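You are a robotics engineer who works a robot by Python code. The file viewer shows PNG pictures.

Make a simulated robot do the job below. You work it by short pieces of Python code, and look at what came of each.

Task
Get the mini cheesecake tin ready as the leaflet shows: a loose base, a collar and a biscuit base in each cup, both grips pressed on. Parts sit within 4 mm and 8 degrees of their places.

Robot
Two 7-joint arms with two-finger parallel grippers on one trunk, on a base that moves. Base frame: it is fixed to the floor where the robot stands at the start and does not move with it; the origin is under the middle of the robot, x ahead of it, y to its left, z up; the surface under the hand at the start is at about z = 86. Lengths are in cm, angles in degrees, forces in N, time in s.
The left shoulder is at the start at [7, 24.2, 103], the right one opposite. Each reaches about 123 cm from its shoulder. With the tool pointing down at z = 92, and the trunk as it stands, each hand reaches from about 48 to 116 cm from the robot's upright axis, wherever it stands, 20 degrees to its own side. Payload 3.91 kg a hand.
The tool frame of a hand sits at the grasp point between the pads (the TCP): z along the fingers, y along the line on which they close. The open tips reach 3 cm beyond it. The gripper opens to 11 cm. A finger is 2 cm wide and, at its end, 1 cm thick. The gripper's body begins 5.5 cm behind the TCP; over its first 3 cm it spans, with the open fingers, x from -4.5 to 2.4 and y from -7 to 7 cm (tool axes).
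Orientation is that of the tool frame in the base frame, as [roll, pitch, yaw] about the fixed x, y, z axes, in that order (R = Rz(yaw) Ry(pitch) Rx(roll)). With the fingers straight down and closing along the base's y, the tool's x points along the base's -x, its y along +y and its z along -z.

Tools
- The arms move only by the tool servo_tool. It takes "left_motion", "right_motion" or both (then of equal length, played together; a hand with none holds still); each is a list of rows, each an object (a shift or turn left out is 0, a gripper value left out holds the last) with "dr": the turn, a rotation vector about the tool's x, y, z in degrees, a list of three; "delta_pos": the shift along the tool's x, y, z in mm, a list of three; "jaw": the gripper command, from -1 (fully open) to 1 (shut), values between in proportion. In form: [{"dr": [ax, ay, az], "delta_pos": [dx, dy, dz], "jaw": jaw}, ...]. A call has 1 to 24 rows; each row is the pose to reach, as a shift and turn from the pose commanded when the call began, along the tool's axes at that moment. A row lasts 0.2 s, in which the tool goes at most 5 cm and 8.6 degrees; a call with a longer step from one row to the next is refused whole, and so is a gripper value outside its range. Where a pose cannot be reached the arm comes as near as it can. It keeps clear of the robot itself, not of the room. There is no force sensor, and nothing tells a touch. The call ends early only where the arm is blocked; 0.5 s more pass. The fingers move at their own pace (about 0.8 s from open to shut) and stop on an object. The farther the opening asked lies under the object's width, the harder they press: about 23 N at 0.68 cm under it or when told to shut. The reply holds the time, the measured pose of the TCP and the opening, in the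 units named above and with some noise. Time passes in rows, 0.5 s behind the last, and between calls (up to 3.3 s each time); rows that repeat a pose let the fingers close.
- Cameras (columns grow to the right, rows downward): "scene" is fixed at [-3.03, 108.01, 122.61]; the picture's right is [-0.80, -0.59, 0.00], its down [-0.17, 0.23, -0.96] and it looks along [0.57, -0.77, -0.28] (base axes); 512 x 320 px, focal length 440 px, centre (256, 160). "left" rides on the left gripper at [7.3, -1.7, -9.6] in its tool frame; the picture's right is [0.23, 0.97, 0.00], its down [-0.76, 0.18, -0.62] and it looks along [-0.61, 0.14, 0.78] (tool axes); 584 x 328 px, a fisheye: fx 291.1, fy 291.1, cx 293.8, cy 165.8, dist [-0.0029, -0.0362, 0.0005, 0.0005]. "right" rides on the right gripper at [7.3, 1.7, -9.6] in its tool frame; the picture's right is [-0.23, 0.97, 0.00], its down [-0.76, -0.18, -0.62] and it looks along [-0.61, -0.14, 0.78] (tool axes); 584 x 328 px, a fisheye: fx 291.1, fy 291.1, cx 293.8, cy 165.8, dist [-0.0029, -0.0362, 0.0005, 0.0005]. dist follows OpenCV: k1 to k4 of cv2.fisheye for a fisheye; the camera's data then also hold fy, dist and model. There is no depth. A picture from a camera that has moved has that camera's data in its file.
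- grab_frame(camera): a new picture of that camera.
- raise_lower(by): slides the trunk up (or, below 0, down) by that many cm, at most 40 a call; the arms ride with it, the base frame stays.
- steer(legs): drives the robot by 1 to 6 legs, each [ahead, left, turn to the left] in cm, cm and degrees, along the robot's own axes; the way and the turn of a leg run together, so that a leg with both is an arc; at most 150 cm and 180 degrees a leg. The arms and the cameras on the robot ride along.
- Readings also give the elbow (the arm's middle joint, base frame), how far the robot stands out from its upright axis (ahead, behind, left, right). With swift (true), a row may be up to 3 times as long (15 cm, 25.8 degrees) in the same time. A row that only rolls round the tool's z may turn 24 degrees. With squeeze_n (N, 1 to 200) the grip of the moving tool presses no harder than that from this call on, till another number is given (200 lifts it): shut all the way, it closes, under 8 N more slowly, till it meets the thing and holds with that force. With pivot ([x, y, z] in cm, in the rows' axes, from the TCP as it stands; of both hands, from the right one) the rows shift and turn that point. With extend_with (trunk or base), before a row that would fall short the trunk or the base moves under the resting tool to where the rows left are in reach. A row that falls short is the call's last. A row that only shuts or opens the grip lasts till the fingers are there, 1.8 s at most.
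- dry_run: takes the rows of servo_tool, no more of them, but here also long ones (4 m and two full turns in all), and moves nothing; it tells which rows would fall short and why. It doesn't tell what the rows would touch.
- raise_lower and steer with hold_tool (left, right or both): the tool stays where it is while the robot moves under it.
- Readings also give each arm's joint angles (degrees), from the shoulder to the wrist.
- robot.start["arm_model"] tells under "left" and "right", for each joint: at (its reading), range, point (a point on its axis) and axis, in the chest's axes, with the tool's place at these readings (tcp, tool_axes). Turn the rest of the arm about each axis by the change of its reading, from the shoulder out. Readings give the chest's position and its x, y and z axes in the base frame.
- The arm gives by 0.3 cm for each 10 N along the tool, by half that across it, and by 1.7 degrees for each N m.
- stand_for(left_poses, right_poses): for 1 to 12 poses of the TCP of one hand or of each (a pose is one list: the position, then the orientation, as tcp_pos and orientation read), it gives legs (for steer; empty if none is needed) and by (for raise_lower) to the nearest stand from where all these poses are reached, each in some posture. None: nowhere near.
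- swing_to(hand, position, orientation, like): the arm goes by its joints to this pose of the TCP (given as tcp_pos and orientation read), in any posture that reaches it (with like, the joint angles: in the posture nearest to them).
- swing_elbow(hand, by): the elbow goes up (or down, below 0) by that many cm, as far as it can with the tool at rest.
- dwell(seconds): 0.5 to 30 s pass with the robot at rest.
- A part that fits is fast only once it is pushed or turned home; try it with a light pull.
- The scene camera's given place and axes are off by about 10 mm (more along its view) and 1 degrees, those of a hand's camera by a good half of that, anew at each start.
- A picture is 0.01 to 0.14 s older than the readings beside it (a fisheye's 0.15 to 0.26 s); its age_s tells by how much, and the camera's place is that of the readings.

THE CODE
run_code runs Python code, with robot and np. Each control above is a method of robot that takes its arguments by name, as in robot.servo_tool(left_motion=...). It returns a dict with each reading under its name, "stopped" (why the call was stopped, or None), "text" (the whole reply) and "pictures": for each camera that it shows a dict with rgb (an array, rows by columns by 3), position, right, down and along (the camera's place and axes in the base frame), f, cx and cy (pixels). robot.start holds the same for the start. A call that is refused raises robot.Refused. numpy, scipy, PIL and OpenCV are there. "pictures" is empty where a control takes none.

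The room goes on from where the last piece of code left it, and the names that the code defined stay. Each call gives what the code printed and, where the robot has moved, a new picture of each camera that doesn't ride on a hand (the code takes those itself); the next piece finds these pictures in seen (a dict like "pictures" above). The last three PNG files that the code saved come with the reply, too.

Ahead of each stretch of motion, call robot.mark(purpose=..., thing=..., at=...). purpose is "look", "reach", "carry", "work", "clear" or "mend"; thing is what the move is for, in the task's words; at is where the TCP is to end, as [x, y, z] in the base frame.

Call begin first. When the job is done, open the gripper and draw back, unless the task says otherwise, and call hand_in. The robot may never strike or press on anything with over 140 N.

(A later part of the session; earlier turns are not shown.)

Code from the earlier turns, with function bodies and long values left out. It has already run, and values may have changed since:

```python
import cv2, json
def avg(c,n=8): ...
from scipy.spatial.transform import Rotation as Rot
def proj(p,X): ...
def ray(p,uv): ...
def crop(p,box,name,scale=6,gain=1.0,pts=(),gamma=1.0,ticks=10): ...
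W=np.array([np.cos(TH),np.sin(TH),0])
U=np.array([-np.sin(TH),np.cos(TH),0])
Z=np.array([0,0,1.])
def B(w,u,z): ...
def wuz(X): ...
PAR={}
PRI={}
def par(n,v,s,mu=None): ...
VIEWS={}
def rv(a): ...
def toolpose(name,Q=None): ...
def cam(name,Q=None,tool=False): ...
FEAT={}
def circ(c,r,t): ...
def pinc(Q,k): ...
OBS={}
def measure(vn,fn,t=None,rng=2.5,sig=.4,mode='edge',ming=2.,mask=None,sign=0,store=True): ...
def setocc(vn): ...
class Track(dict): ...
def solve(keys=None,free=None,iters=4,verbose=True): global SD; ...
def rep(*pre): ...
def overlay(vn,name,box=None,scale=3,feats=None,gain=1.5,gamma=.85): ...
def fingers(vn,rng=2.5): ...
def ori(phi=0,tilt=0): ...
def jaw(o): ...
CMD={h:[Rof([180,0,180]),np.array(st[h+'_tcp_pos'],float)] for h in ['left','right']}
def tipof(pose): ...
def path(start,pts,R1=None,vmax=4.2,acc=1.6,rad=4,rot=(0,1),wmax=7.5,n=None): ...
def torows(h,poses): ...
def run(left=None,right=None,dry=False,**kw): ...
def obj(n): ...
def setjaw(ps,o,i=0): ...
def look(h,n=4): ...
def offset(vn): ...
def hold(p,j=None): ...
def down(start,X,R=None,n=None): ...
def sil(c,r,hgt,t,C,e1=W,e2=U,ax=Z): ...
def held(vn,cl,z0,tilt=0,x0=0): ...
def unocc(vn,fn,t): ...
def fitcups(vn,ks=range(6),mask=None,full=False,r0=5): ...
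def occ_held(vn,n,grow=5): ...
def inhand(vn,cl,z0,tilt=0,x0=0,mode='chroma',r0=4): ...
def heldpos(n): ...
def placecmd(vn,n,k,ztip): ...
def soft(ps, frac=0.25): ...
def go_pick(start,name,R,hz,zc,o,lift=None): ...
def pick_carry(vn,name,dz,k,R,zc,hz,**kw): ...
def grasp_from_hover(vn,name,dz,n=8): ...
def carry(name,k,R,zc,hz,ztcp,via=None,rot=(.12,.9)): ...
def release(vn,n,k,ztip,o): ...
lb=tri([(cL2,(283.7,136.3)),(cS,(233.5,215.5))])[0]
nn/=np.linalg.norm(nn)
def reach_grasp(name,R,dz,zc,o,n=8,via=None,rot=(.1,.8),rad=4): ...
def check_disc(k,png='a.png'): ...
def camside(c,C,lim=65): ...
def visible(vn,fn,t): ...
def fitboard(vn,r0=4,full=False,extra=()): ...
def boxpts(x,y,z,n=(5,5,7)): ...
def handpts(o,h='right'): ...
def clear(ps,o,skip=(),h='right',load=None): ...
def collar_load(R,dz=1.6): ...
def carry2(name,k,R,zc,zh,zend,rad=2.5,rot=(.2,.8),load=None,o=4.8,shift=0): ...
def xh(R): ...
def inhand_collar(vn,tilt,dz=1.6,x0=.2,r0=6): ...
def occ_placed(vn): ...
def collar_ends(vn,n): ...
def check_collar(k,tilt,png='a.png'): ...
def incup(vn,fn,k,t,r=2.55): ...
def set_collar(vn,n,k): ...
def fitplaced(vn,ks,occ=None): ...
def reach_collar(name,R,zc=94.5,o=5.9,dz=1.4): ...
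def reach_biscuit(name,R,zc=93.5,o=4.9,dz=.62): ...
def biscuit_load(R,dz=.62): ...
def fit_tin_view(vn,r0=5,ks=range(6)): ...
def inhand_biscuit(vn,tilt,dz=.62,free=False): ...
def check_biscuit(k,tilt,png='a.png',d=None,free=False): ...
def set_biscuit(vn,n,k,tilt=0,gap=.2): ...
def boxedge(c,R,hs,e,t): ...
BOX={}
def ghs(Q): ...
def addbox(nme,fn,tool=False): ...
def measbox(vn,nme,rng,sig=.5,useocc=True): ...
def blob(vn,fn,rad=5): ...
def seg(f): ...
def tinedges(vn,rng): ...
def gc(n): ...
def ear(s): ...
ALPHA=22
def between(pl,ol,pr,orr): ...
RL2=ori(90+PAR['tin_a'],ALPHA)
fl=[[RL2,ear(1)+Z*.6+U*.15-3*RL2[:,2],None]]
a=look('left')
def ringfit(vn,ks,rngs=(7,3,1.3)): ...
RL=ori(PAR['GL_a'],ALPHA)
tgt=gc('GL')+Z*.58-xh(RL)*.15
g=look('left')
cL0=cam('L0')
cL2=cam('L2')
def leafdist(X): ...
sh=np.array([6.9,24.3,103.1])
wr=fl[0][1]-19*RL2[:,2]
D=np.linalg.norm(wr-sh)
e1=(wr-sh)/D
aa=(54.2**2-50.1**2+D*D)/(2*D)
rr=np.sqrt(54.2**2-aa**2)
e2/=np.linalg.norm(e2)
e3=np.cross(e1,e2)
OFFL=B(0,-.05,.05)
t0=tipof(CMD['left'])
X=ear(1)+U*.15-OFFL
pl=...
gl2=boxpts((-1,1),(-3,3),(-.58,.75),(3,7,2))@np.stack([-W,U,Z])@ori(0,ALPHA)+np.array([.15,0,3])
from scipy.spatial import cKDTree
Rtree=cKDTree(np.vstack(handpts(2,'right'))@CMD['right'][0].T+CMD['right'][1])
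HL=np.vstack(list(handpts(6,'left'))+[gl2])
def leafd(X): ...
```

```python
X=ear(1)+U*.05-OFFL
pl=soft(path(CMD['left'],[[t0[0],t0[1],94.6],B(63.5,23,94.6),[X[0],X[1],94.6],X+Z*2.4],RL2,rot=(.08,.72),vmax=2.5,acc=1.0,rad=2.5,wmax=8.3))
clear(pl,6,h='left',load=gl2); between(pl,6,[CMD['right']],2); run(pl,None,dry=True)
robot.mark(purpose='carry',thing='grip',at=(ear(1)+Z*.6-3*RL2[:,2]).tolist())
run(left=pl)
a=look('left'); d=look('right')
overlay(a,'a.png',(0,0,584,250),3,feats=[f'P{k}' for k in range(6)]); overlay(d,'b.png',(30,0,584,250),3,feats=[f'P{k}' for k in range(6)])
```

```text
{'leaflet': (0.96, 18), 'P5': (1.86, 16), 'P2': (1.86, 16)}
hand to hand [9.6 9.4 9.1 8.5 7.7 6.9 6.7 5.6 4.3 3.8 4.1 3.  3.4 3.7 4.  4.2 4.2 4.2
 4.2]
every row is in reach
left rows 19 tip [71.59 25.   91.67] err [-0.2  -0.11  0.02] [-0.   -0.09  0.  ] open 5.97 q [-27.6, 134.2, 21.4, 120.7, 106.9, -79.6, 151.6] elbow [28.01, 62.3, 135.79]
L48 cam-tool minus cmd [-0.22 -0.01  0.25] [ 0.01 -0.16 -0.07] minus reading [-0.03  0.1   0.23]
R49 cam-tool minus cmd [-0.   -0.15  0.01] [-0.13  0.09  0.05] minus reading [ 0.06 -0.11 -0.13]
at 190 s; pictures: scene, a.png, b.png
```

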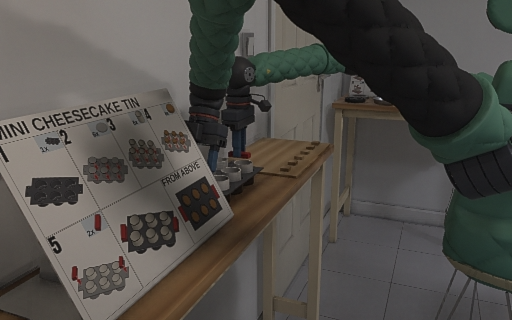

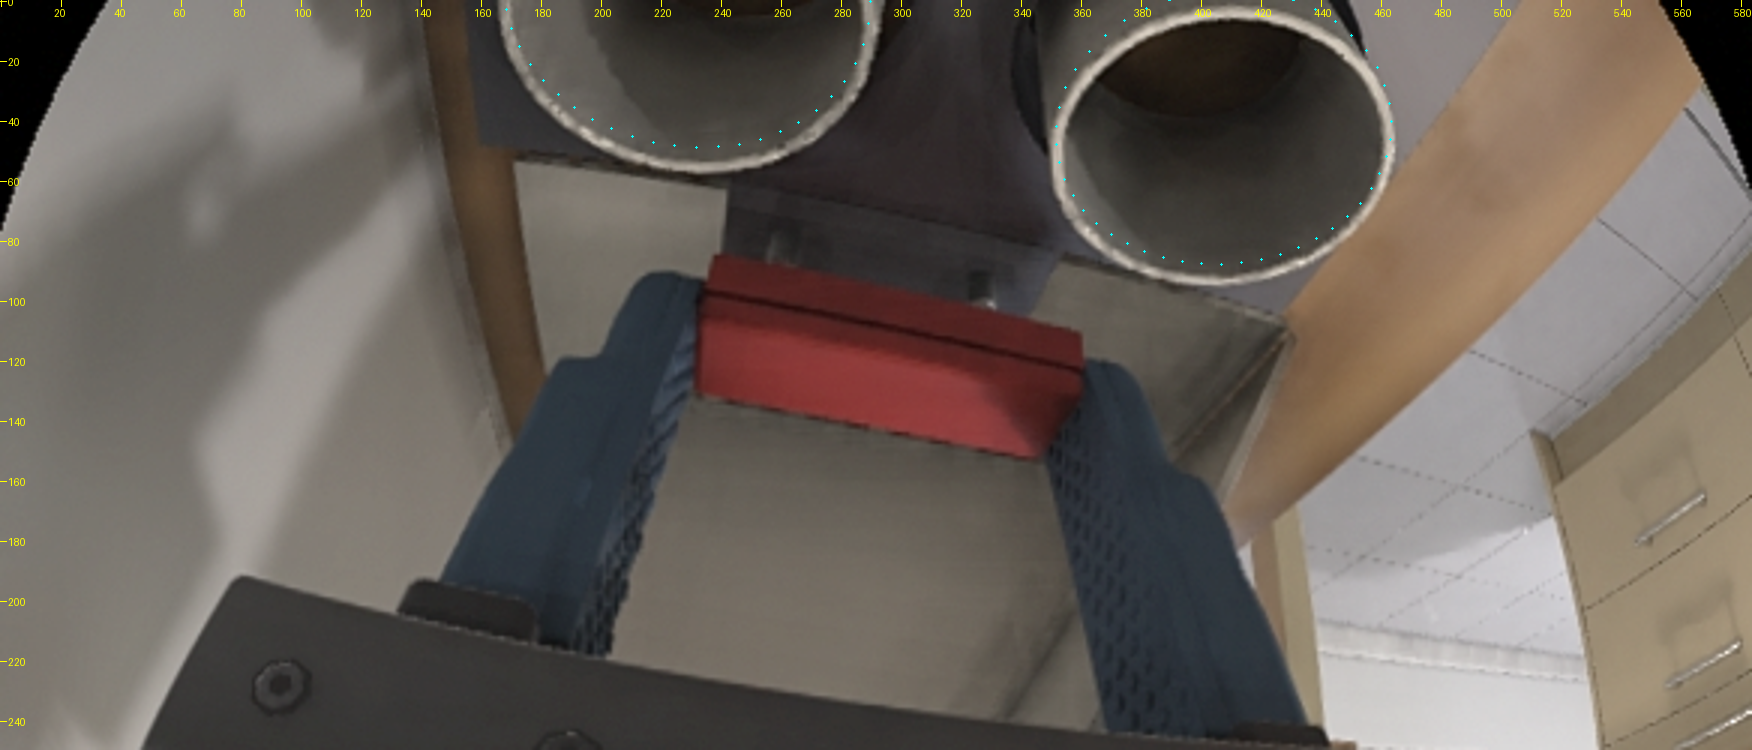

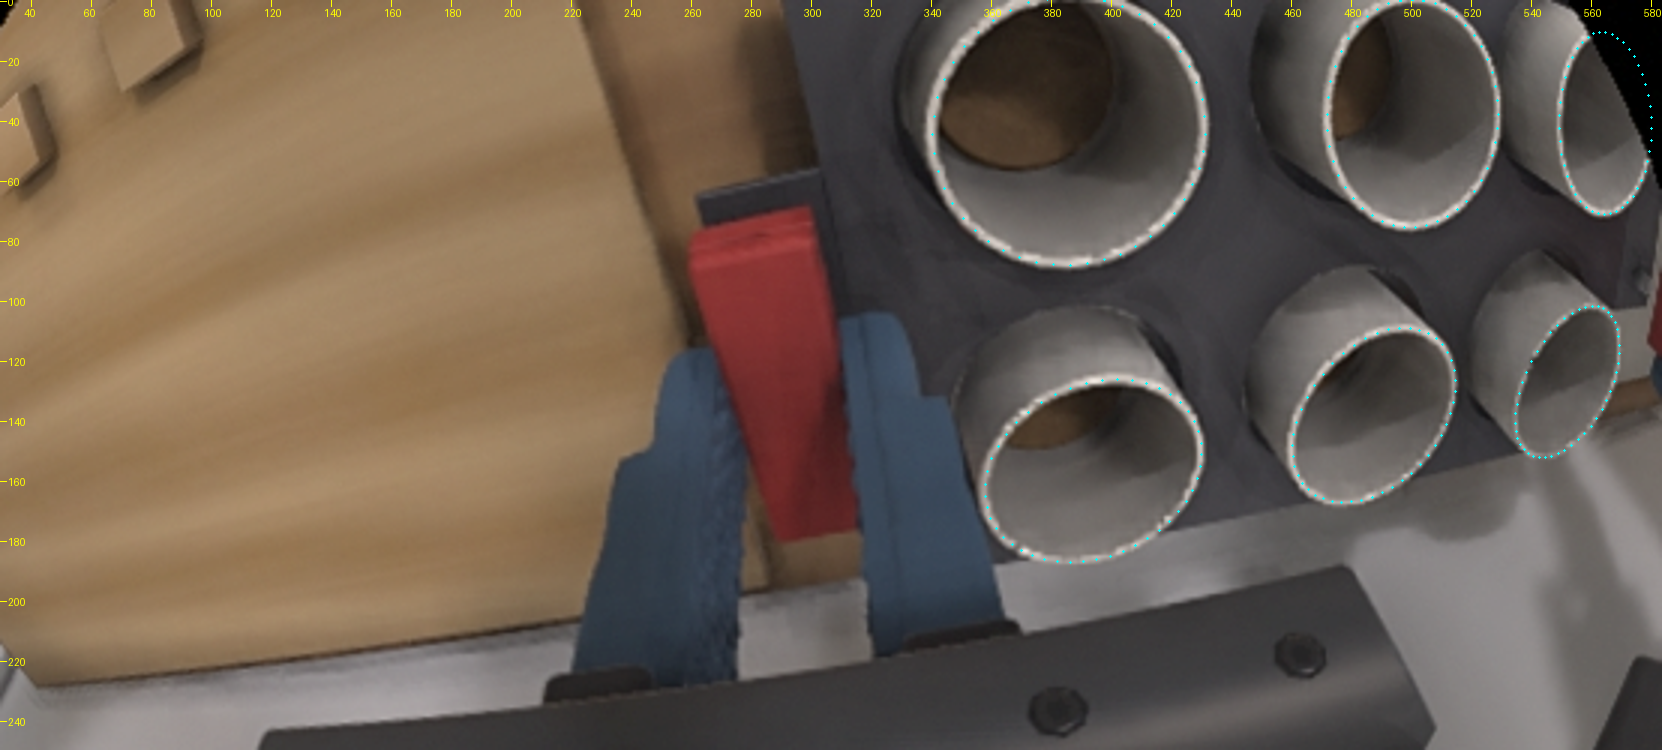

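```python
def heldbox(vn,R0,c0,sg=(.4,.05,.12),sr=(1,2,1)):
    n='J'+vn
    for i in range(3): par(f'{n}_p{i}',c0[i],sg[i]); par(f'{n}_q{i}',0,sr[i])
    addbox(n,lambda Q:(np.array([Q[f'{n}_p{i}'] for i in range(3)]),rv([Q[f'{n}_q{i}'] for i in range(3)])@R0),True)
    for rng in (6,3,1.5):
        measbox(vn,n,rng); solve([k for k in OBS if k[1].startswith(n+'e')],free=lambda s:s.startswith(n),verbose=False)
    rep(n); c,R=BOX[n][0](PAR)
    uv=proj(cam(vn,tool=True),c+(boxpts((-1,1),(-1,1),(-1,1),(2,2,2))*ghs(PAR))@R.T); m=np.zeros((328,584),np.uint8)
    cv2.fillConvexPoly(m,cv2.convexHull(uv.round().astype(np.int32)),1); VIEWS[vn]['occ']|=cv2.dilate(m,np.ones((7,7),np.uint8))>0
    return n
RBR=np.array([[0,1,0],[1,0,0],[0,0,-1.]]).T; RBL=ori(0,ALPHA).T@np.stack([W,U,Z],1)
def gripstate(vn,n,s):
    R,t=toolpose(vn); c,Rb=BOX[n][0](PAR); Rw=R@Rb; bot=t+R@c-Rw[:,2]*PAR['G_h']/2
    Rt=rv([0,0,PAR['tin_a']])@np.stack([W,U,Z],1); ln=Rw[:,1]*np.sign(Rw[:,1]@W); want=np.stack([ln,np.cross(Rw[:,2],ln),Rw[:,2]],1)
    dr=Rot.from_matrix(want@Rt.T).as_rotvec(degrees=True)
    print(vn,'bottom centre - ear',wuz(bot-ear(s)).round(2),'turn (w,u,z)',wuz(dr).round(2),'off',wuz(offset(vn)).round(2)); return bot-ear(s),dr,bot
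FEAT['tinLb']=seg(lambda Q,x:(Q['ear_w']+x*(Q['pl_w']-Q['ear_w']),Q['pl_u']))
def fit_left(vn,r0=9):
    for i in range(3): PRI[f'{vn}_t{i}']=(0,.2); PRI[f'{vn}_r{i}']=(0,.12)
    ringfit(vn,[2,5],(r0,4,1.5))
    for rng in (3,1.5):
        for fn,t in [('tinS1',np.linspace(.1,.9,10)),('tinLb',np.linspace(.1,.9,10)),('tinA11',np.linspace(.15,.8,6)),('tinA1-1',np.linspace(.15,.8,6))]:
            measure(vn,fn,t,rng=rng,sig=.7,ming=4,mask=unocc(vn,fn,t))
        ringfit(vn,[2,5],(1.5,))
nR=heldbox(d,RBR,[0,0,2.8]); fit_tin_view(d); eR,drR,botR=gripstate(d,nR,-1)
fingers(a,2); nL=heldbox(a,RBL,[.12,0,2.9],sr=(1,2,1)); fit_left(a); rep(a); eL,drL,botL=gripstate(a,nL,1)
overlay(a,'a.png',(150,0,480,170),5); overlay(d,'b.png',(230,40,370,200),7)
pts=np.vstack([proj(cam(a),circ(pinc(PAR,k)-Z*h,.24,np.linspace(0,6.28,14))) for k in (2,3) for h in (0,PAR['pin_h'])])
crop(VIEWS[a]['p'],(225,50,370,160),'c.png',10,gain=2.4,pts=pts)
```

```text
JR49_p0=0.01(0.03) JR49_q0=0.02(0.76) JR49_p1=0.02(0.01) JR49_q1=-0.73(0.93) JR49_p2=2.75(0.07) JR49_q2=-0.51(0.27)
R49 bottom centre - ear [0.02 0.02 1.58] turn (w,u,z) [-0.09 -0.72  0.62] off [ 0.02 -0.15 -0.  ]
JL48_p0=0.06(0.01) JL48_q0=-0.39(0.57) JL48_p1=0.00(0.01) JL48_q1=-1.36(0.73) JL48_p2=3.03(0.03) JL48_q2=0.40(0.33)
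L48_t0=0.18(0.01) L48_r0=0.06(0.09) L48_t1=-0.25(0.01) L48_r1=0.13(0.07) L48_t2=-0.10(0.01) L48_r2=0.07(0.07)
L48 bottom centre - ear [-0.13 -0.23  1.8 ] turn (w,u,z) [ 1.46  0.45 -0.23] off [-0.12 -0.3   0.15]
at 190 s; pictures: a.png, b.png, c.png
```

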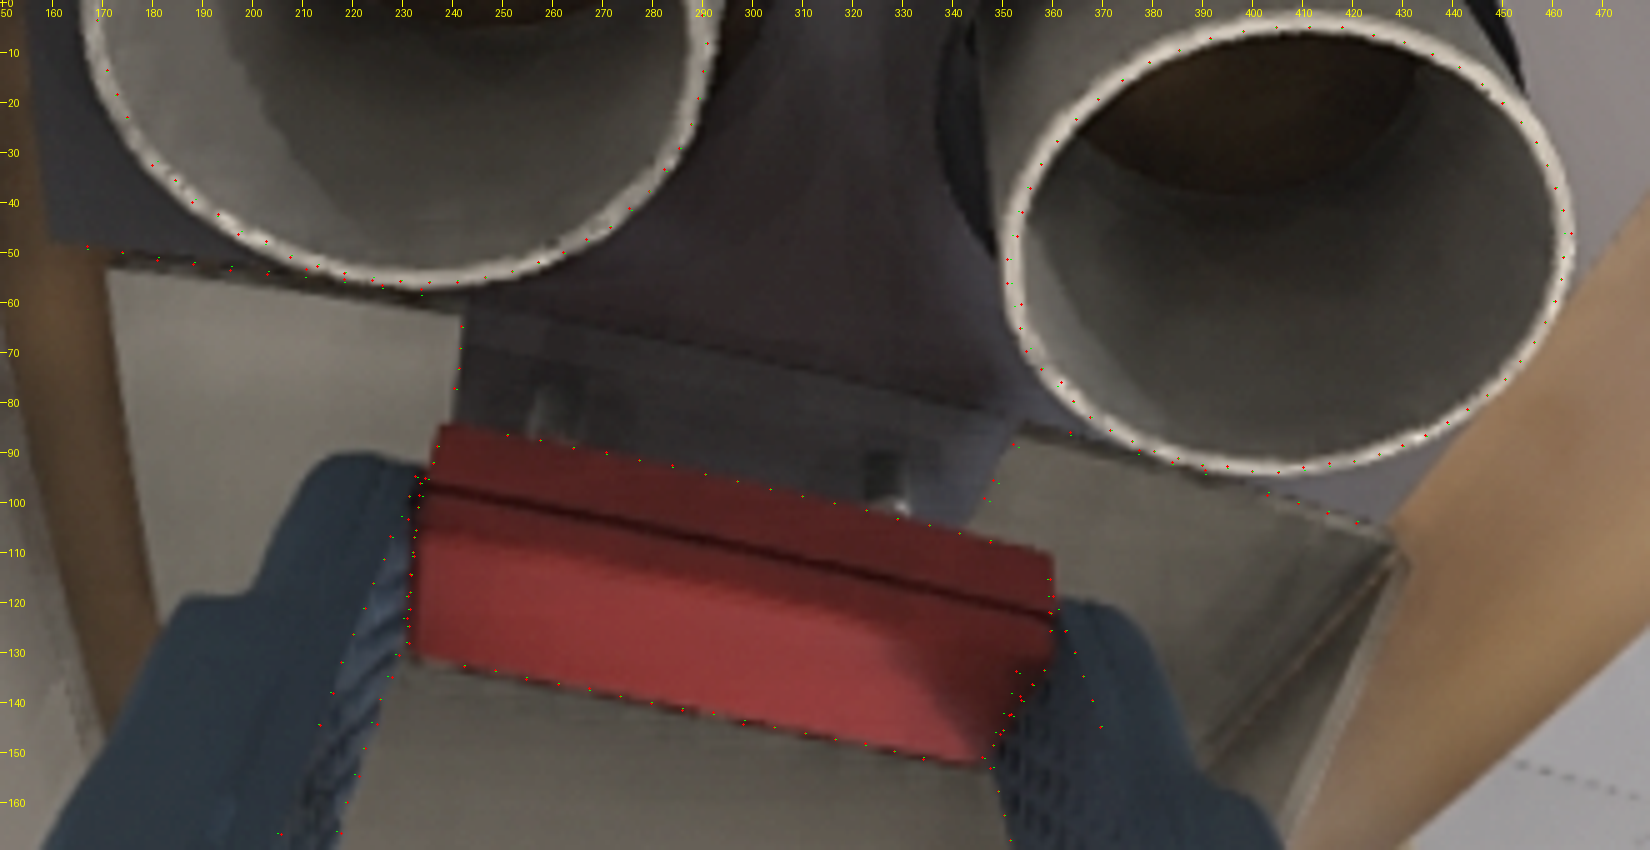

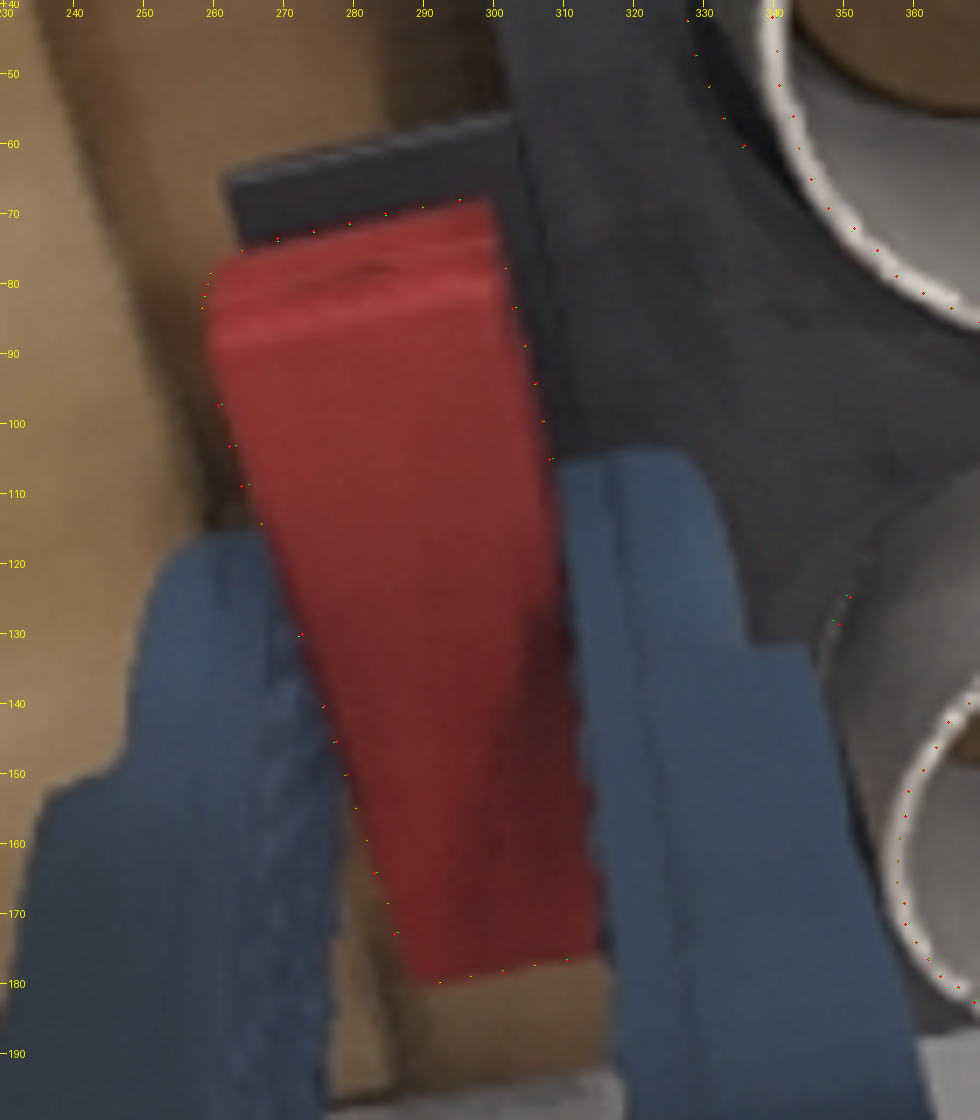

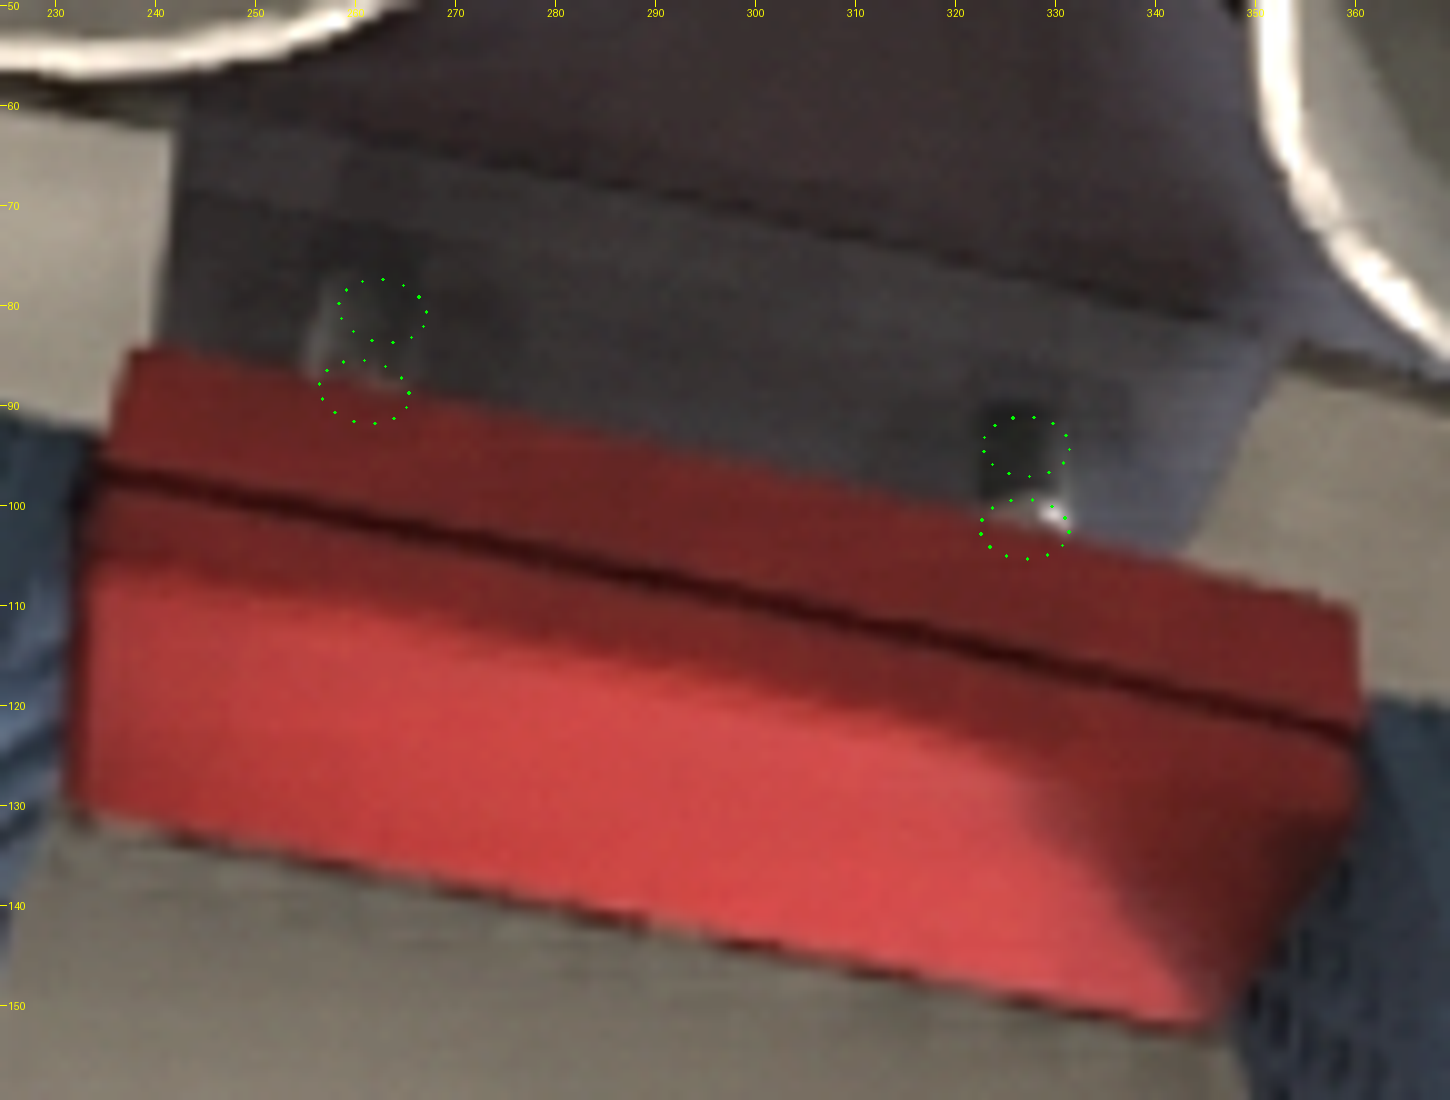

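```python
def lowerfit(vn,c0,R0,tool,tag):
    par(tag+'x',0,.5);par(tag+'y',0,.3);par(tag+'z',0,.5);par(tag+'a',0,.7);par(tag+'c',0,.7)
    def mk(f): return (lambda Q,t,v: c0+R0@np.array([Q[tag+'x'],Q[tag+'y'],Q[tag+'z']])+f(t)@(R0@rv([Q[tag+'a'],0,Q[tag+'c']])).T,tool)
    FEAT[tag+'0']=mk(lambda t:np.stack([0*t-1,3*t,0*t],1))
    for s in (-1,1): FEAT[f'{tag}{s}']=mk(lambda t,s=s:np.stack([0*t-1,0*t+3*s,t],1))
    for rng in (2.5,1.2):
        measure(vn,tag+'0',np.linspace(-.9,.9,24),rng=rng,mode='chroma')
        for s in (-1,1): measure(vn,f'{tag}{s}',np.linspace(.12,.45,6),rng=rng,mode='chroma')
        solve([k for k in OBS if k[1].startswith(tag)],free=lambda s:s.startswith(tag),verbose=False)
    print(vn,end=' '); rep(tag)
    for k in [k for k in OBS if k[1].startswith(tag)]: OBS.pop(k)
c,Rb=BOX['GL'][0](PAR); lowerfit('L46',c-Z*PAR['G_h']/2,Rb,False,'Y1')
c,Rb=BOX[nL][0](PAR)
for vn,tag in [('L47','Y2'),('L48','Y3')]: lowerfit(vn,c-Rb[:,2]*PAR['G_h']/2,Rb,True,tag)
```

```text
L46 Y1x=0.09(0.03) Y1y=0.04(0.01) Y1z=-0.07(0.04) Y1a=0.02(0.59) Y1c=0.01(0.52)
L47 Y2x=-0.11(0.03) Y2y=0.01(0.01) Y2z=0.00(0.50) Y2a=0.01(0.70) Y2c=0.01(0.70)
L48 Y3x=-0.10(0.02) Y3y=0.00(0.01) Y3z=0.07(0.02) Y3a=-0.06(0.50) Y3c=0.12(0.50)
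at 190 s; pictures: none, as the robot has not moved
```

```python
def corr(h,e,dz,dr=(0,0,0),n=4):
    R0,t=CMD[h]; t0=tipof(CMD[h]); R1=rv(-np.asarray(dr,float))@R0
    return path(CMD[h],[t0+np.array([-e[0],-e[1],dz])],R1,vmax=1,acc=.4,n=n)
eL2=eL-U*.05+Z*.035
pl=corr('left',eL2,.9-eL2[2],drL*.4); pr=corr('right',eR,.9-eR[2],drR*.5)
clear(pl,6,h='left')
robot.mark(purpose='carry',thing='both grips',at=(ear(-1)+Z*3.4).tolist())
run(pl,pr)
def both():
    a=look('left'); d=look('right')
    nR=heldbox(d,RBR,[0,0,2.77]); fit_tin_view(d); sR=gripstate(d,nR,-1)
    nL=heldbox(a,RBL,[.09,0,2.96],sg=(.4,.05,.03)); fit_left(a); sL=gripstate(a,nL,1)
    overlay(a,'a.png',(150,0,480,190),5); overlay(d,'b.png',(200,10,440,200),6)
    return a,d,sL,sR
a,d,sL,sR=both()
```

```text
{'leaflet': (0.58, 3), 'P5': (1.85, 2), 'P2': (1.83, 3)}
left rows 4 tip [71.71 25.27 90.74] err [-0.26 -0.09  0.17] [ 0.08 -0.1  -0.16] open 5.97 q [-28.1, 133.7, 21.0, 120.8, 106.2, -78.7, 151.7] elbow [28.21, 62.41, 135.13]
right rows 4 tip [71.42  0.17 90.63] err [-0.18 -0.02  0.07] [-0.14 -0.26 -0.25] open 1.94 q [104.1, 10.4, -94.9, 96.0, -76.9, 86.2, -110.1] elbow [59.21, -30.13, 115.65]
L50 cam-tool minus cmd [-0.23  0.03  0.27] [ 0.04 -0.   -0.2 ] minus reading [0.03 0.12 0.1 ]
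R51 cam-tool minus cmd [-0.14  0.02  0.18] [-0.11 -0.14 -0.04] minus reading [0.04 0.03 0.11]
JR51_p0=0.02(0.03) JR51_q0=0.21(0.76) JR51_p1=0.02(0.01) JR51_q1=-0.62(0.92) JR51_p2=2.74(0.07) JR51_q2=-0.47(0.27)
R51 bottom centre - ear [-0.07  0.14  0.92] turn (w,u,z) [-0.36 -0.51  0.11] off [-0.03 -0.02  0.  ]
JL50_p0=0.11(0.01) JL50_q0=0.14(0.51) JL50_p1=0.01(0.01) JL50_q1=0.42(0.65) JL50_p2=3.00(0.02) JL50_q2=0.79(0.31)
L50 bottom centre - ear [0.03 0.03 0.84] turn (w,u,z) [-0.93 -0.   -0.73] off [-0.09 -0.24  0.12]
at 191 s; pictures: scene, a.png, b.png
```

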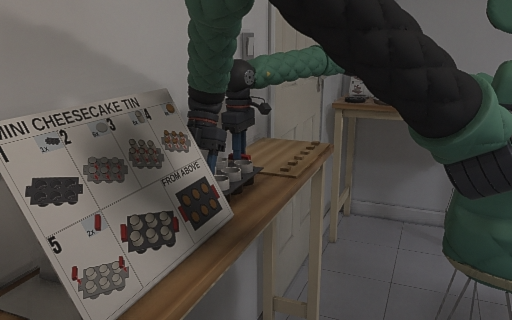

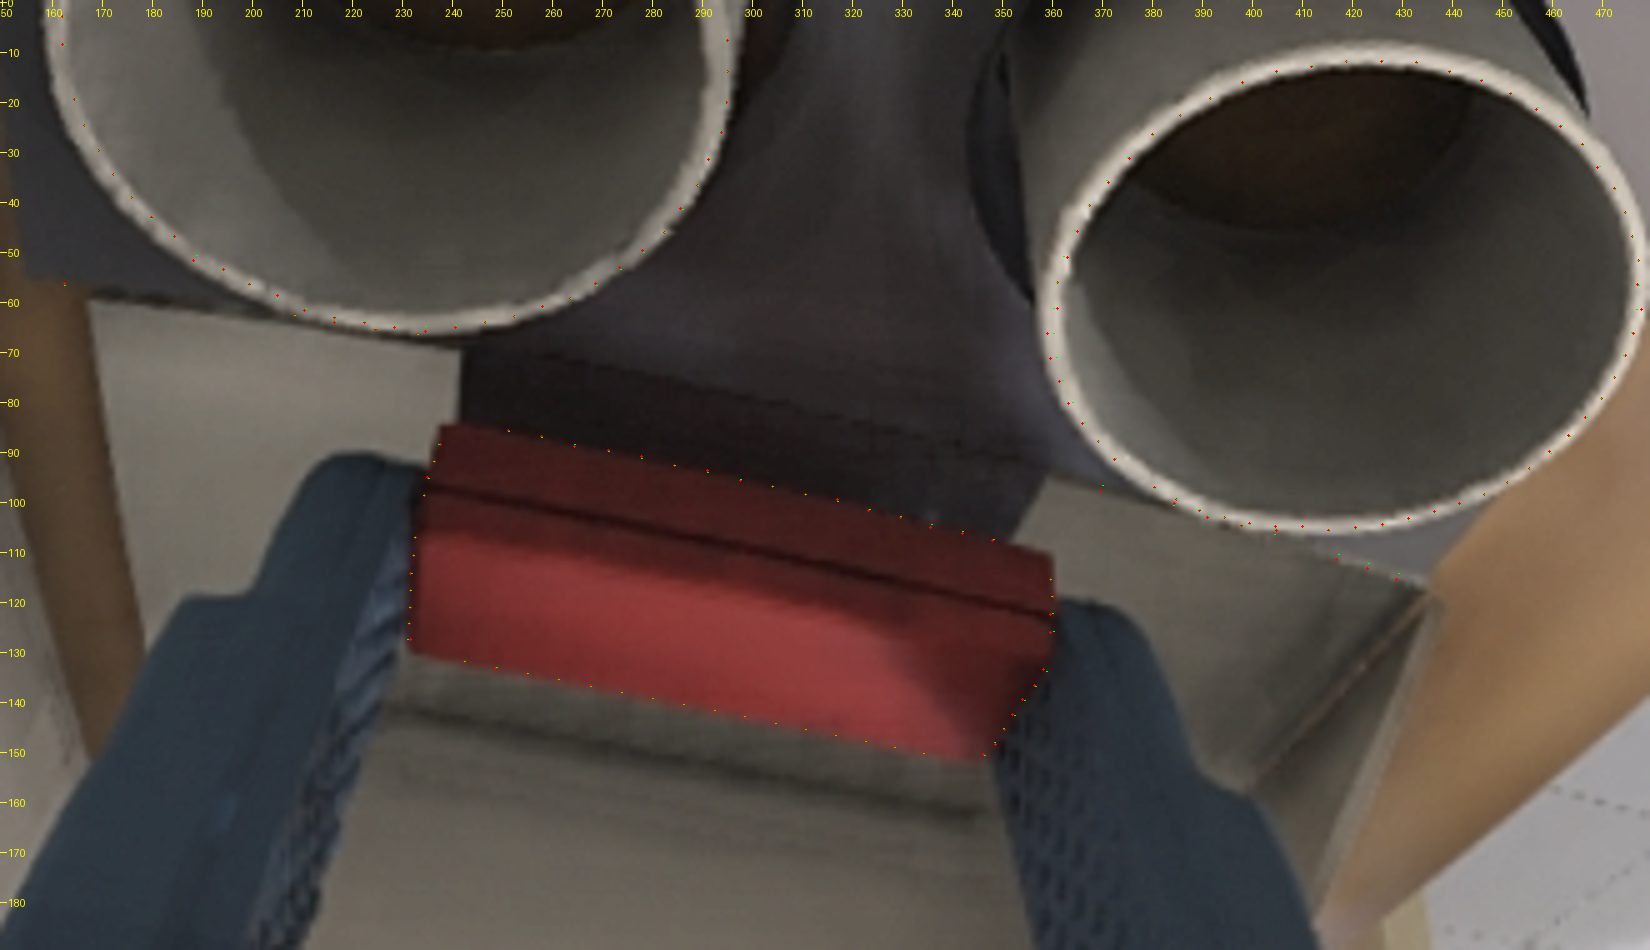

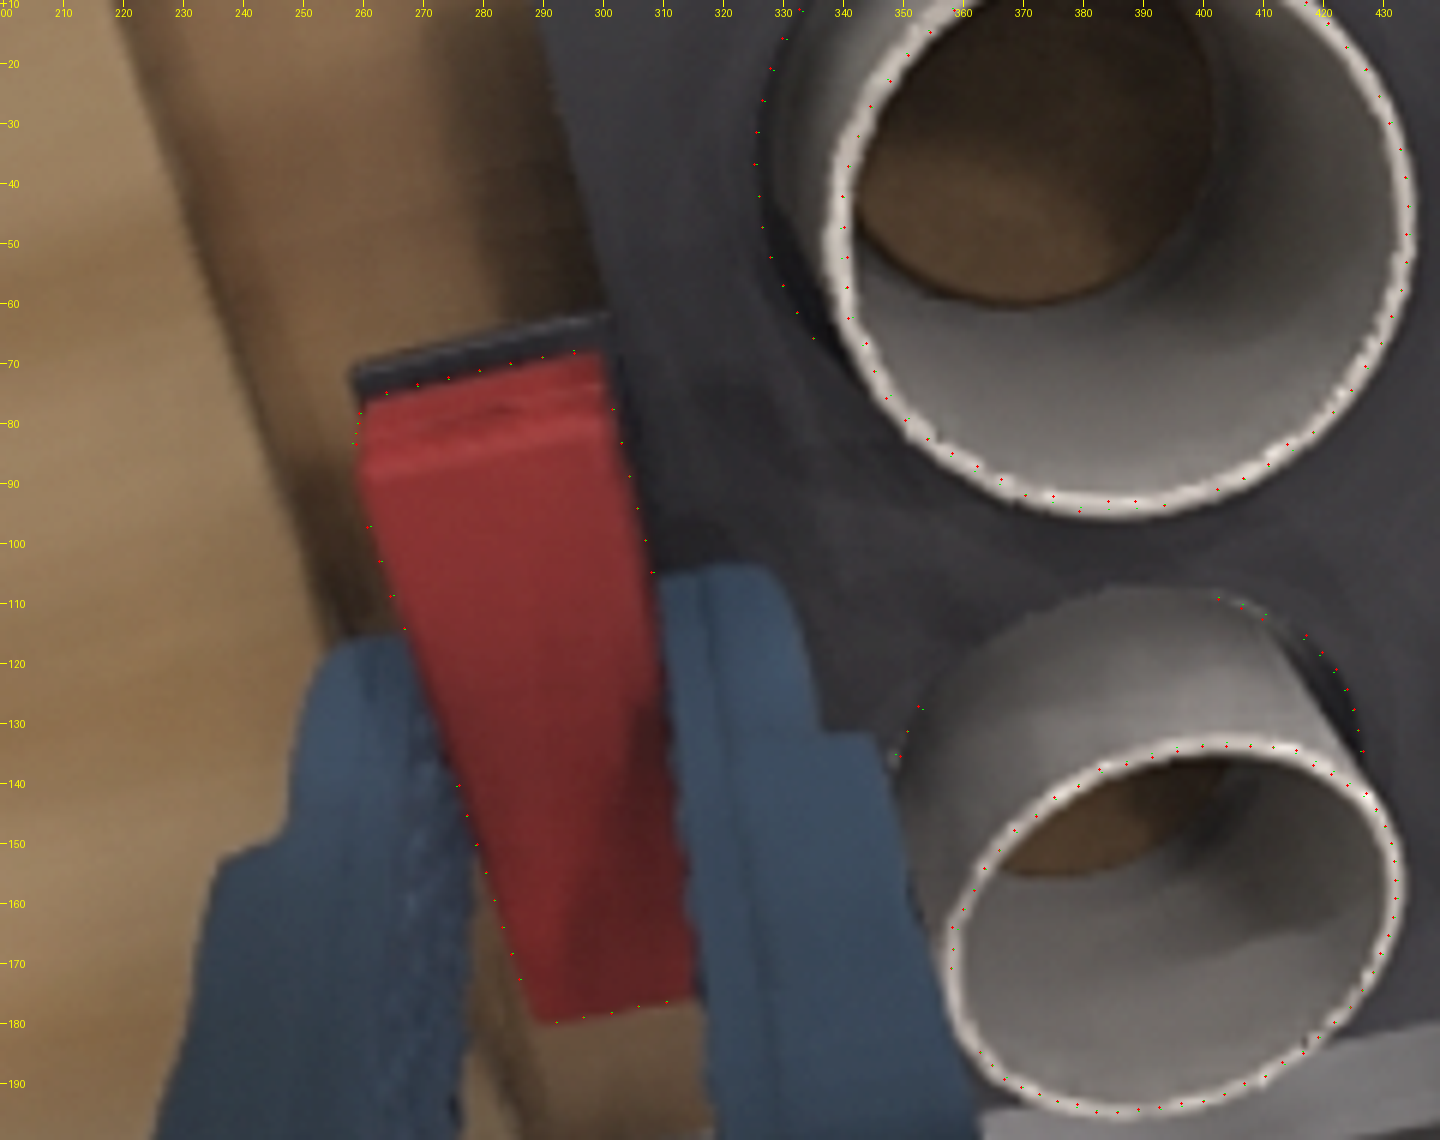

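```python
def seq(h,steps):
    R0,t=CMD[h]; return [[R0,t+np.asarray(s,float),None] for s in steps]
eL,eR=sL[0],sR[0]
cl=np.r_[-.5*eL[:2],0]; cr=np.r_[-.8*eR[:2],0]
pl=seq('left',[cl-Z*eL[2]*f for f in (.08,.25,.5,.75,.92,1)]); pr=seq('right',[cr-Z*eR[2]*f for f in (.08,.25,.5,.75,.92,1)])
robot.mark(purpose='work',thing='both grips',at=(ear(-1)+Z*3.4).tolist())
run(pl,pr)
a,d,sL,sR=both()
S1=avg('scene'); crop(S1,(190,120,290,200),'c.png',11,gain=1.7)
```

```text
left rows 6 tip [71.7  25.26 89.9 ] err [-0.28 -0.01  0.27] [ 0.38  0.09 -0.19] open 5.97 q [-28.9, 134.0, 20.8, 120.9, 105.7, -78.2, 152.2] elbow [28.32, 62.38, 134.81]
right rows 6 tip [7.147e+01 6.000e-02 8.971e+01] err [-0.18  0.2   0.12] [-0.04  0.14  0.15] open 1.94 q [103.4, 10.5, -95.2, 95.9, -77.1, 86.0, -110.6] elbow [59.29, -30.53, 115.37]
L52 cam-tool minus cmd [-0.15 -0.07  0.04] [ 0.37  0.09 -0.1 ] minus reading [ 0.13 -0.07 -0.23]
R53 cam-tool minus cmd [-0.11 -0.07  0.12] [0.1  0.22 0.14] minus reading [ 0.08 -0.28  0.  ]
JR53_p0=-0.03(0.03) JR53_q0=0.25(0.77) JR53_p1=0.01(0.01) JR53_q1=-0.08(0.92) JR53_p2=2.77(0.07) JR53_q2=-0.50(0.27)
R53 bottom centre - ear [ 0.03 -0.03  0.04] turn (w,u,z) [-0.04  0.14  0.33] off [-0.03 -0.06  0.07]
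JL52_p0=0.08(0.01) JL52_q0=0.38(0.50) JL52_p1=0.01(0.01) JL52_q1=2.98(0.60) JL52_p2=3.02(0.02) JL52_q2=0.60(0.33)
L52 bottom centre - ear [ 0.02  0.13 -0.08] turn (w,u,z) [-3.12 -0.19 -0.59] off [-0.08 -0.14  0.05]
at 193 s; pictures: scene, a.png, b.png, c.png
```

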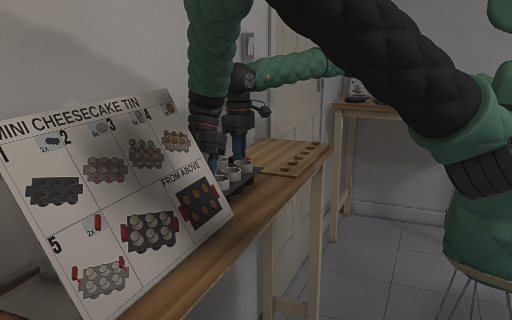

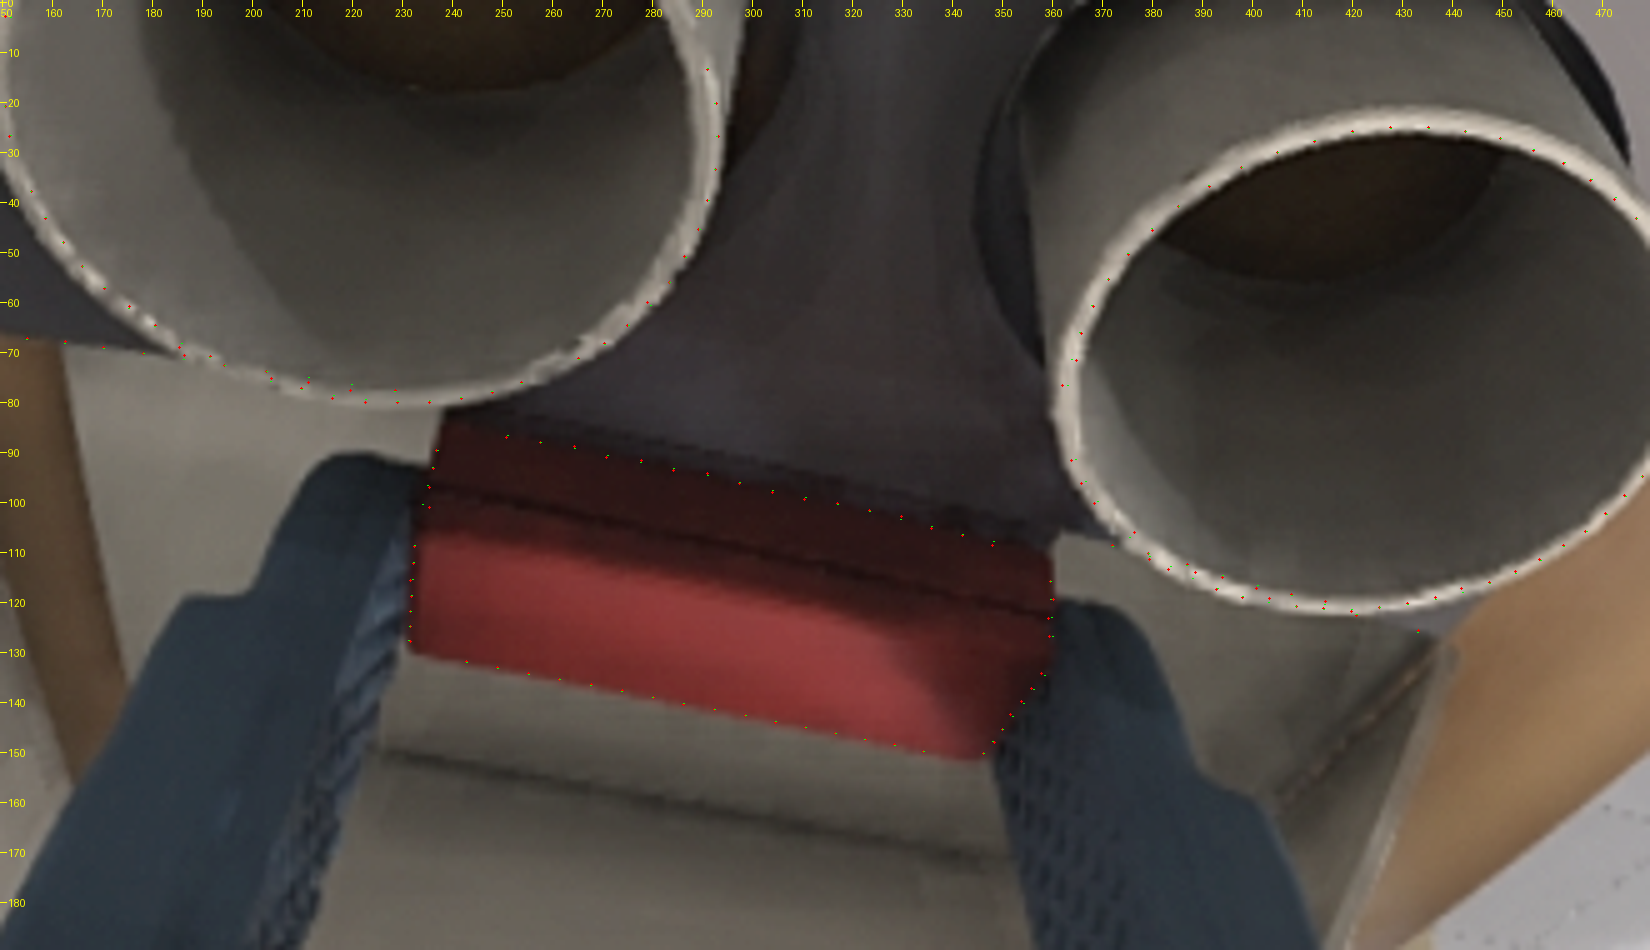

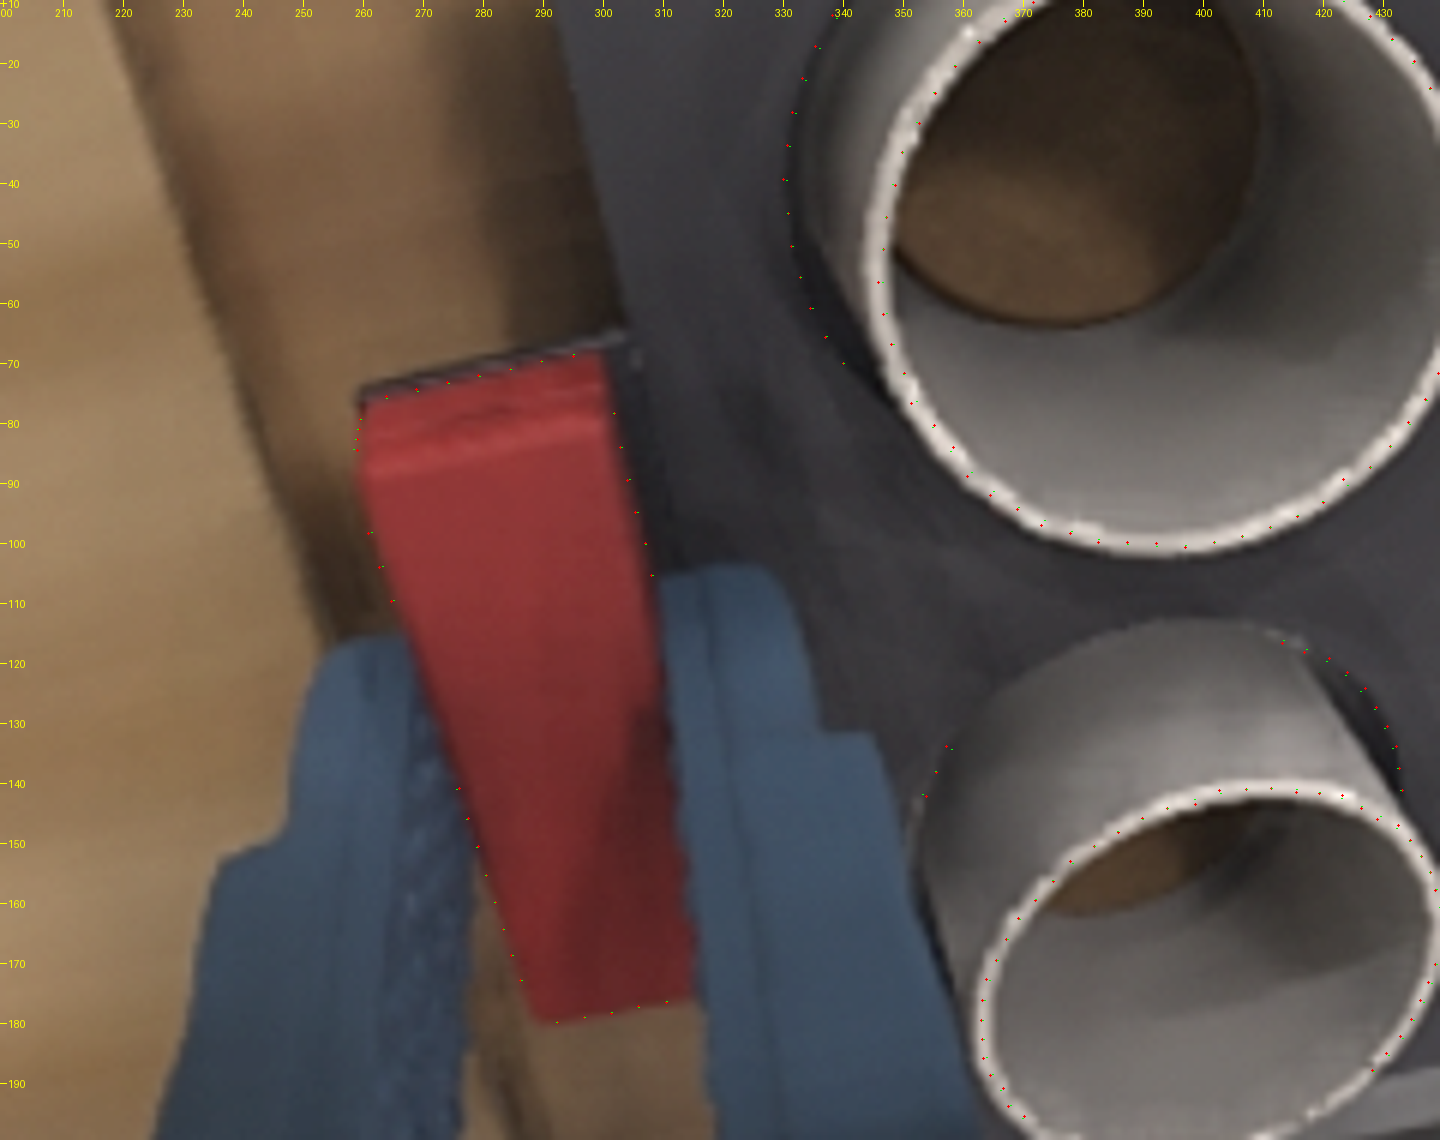

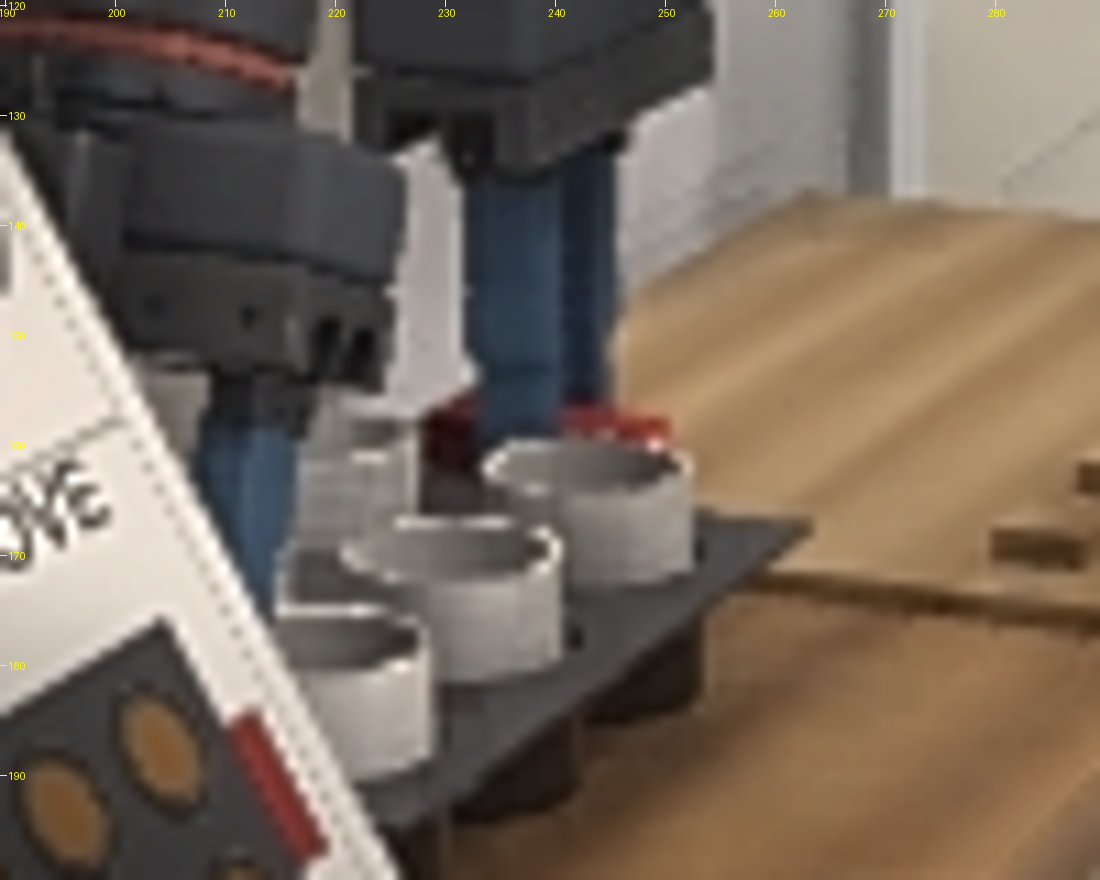

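```python
SEAT={h:[CMD[h][0].copy(),CMD[h][1].copy()] for h in CMD}
st_=[-Z*x for x in (.15,.35,.55,.7)]
run(seq('left',st_),seq('right',st_))
a,d,sL,sR=both()
```

```text
left rows 4 tip [71.7  25.26 89.2 ] err [-0.28 -0.02  0.97] [ 0.38  0.09 -0.19] open 5.97 q [-29.2, 134.0, 20.9, 120.7, 105.6, -78.1, 152.1] elbow [29.15, 61.97, 135.03]
right rows 4 tip [7.147e+01 6.000e-02 8.901e+01] err [-0.33  0.21  0.72] [ 0.06 -0.26  0.05] open 1.94 q [103.2, 10.5, -95.3, 96.0, -77.6, 85.6, -110.4] elbow [59.62, -30.29, 115.05]
L54 cam-tool minus cmd [-0.15 -0.08  0.74] [ 0.39  0.07 -0.16] minus reading [ 0.13 -0.06 -0.22]
R55 cam-tool minus cmd [-0.05  0.05  0.63] [ 0.1  -0.26  0.09] minus reading [ 0.28 -0.16 -0.1 ]
JR55_p0=0.03(0.03) JR55_q0=0.20(0.76) JR55_p1=0.02(0.01) JR55_q1=-0.64(0.93) JR55_p2=2.71(0.07) JR55_q2=-0.59(0.27)
R55 bottom centre - ear [-0.04  0.06 -0.06] turn (w,u,z) [-0.04 -0.61  0.44] off [-0.04  0.01  0.61]
JL54_p0=0.08(0.01) JL54_q0=0.44(0.49) JL54_p1=0.01(0.01) JL54_q1=2.67(0.61) JL54_p2=3.02(0.02) JL54_q2=0.60(0.32)
L54 bottom centre - ear [-0.03  0.11 -0.13] turn (w,u,z) [-2.69 -0.02 -0.47] off [-0.12 -0.16  0.69]
at 194 s; pictures: scene, a.png, b.png
```

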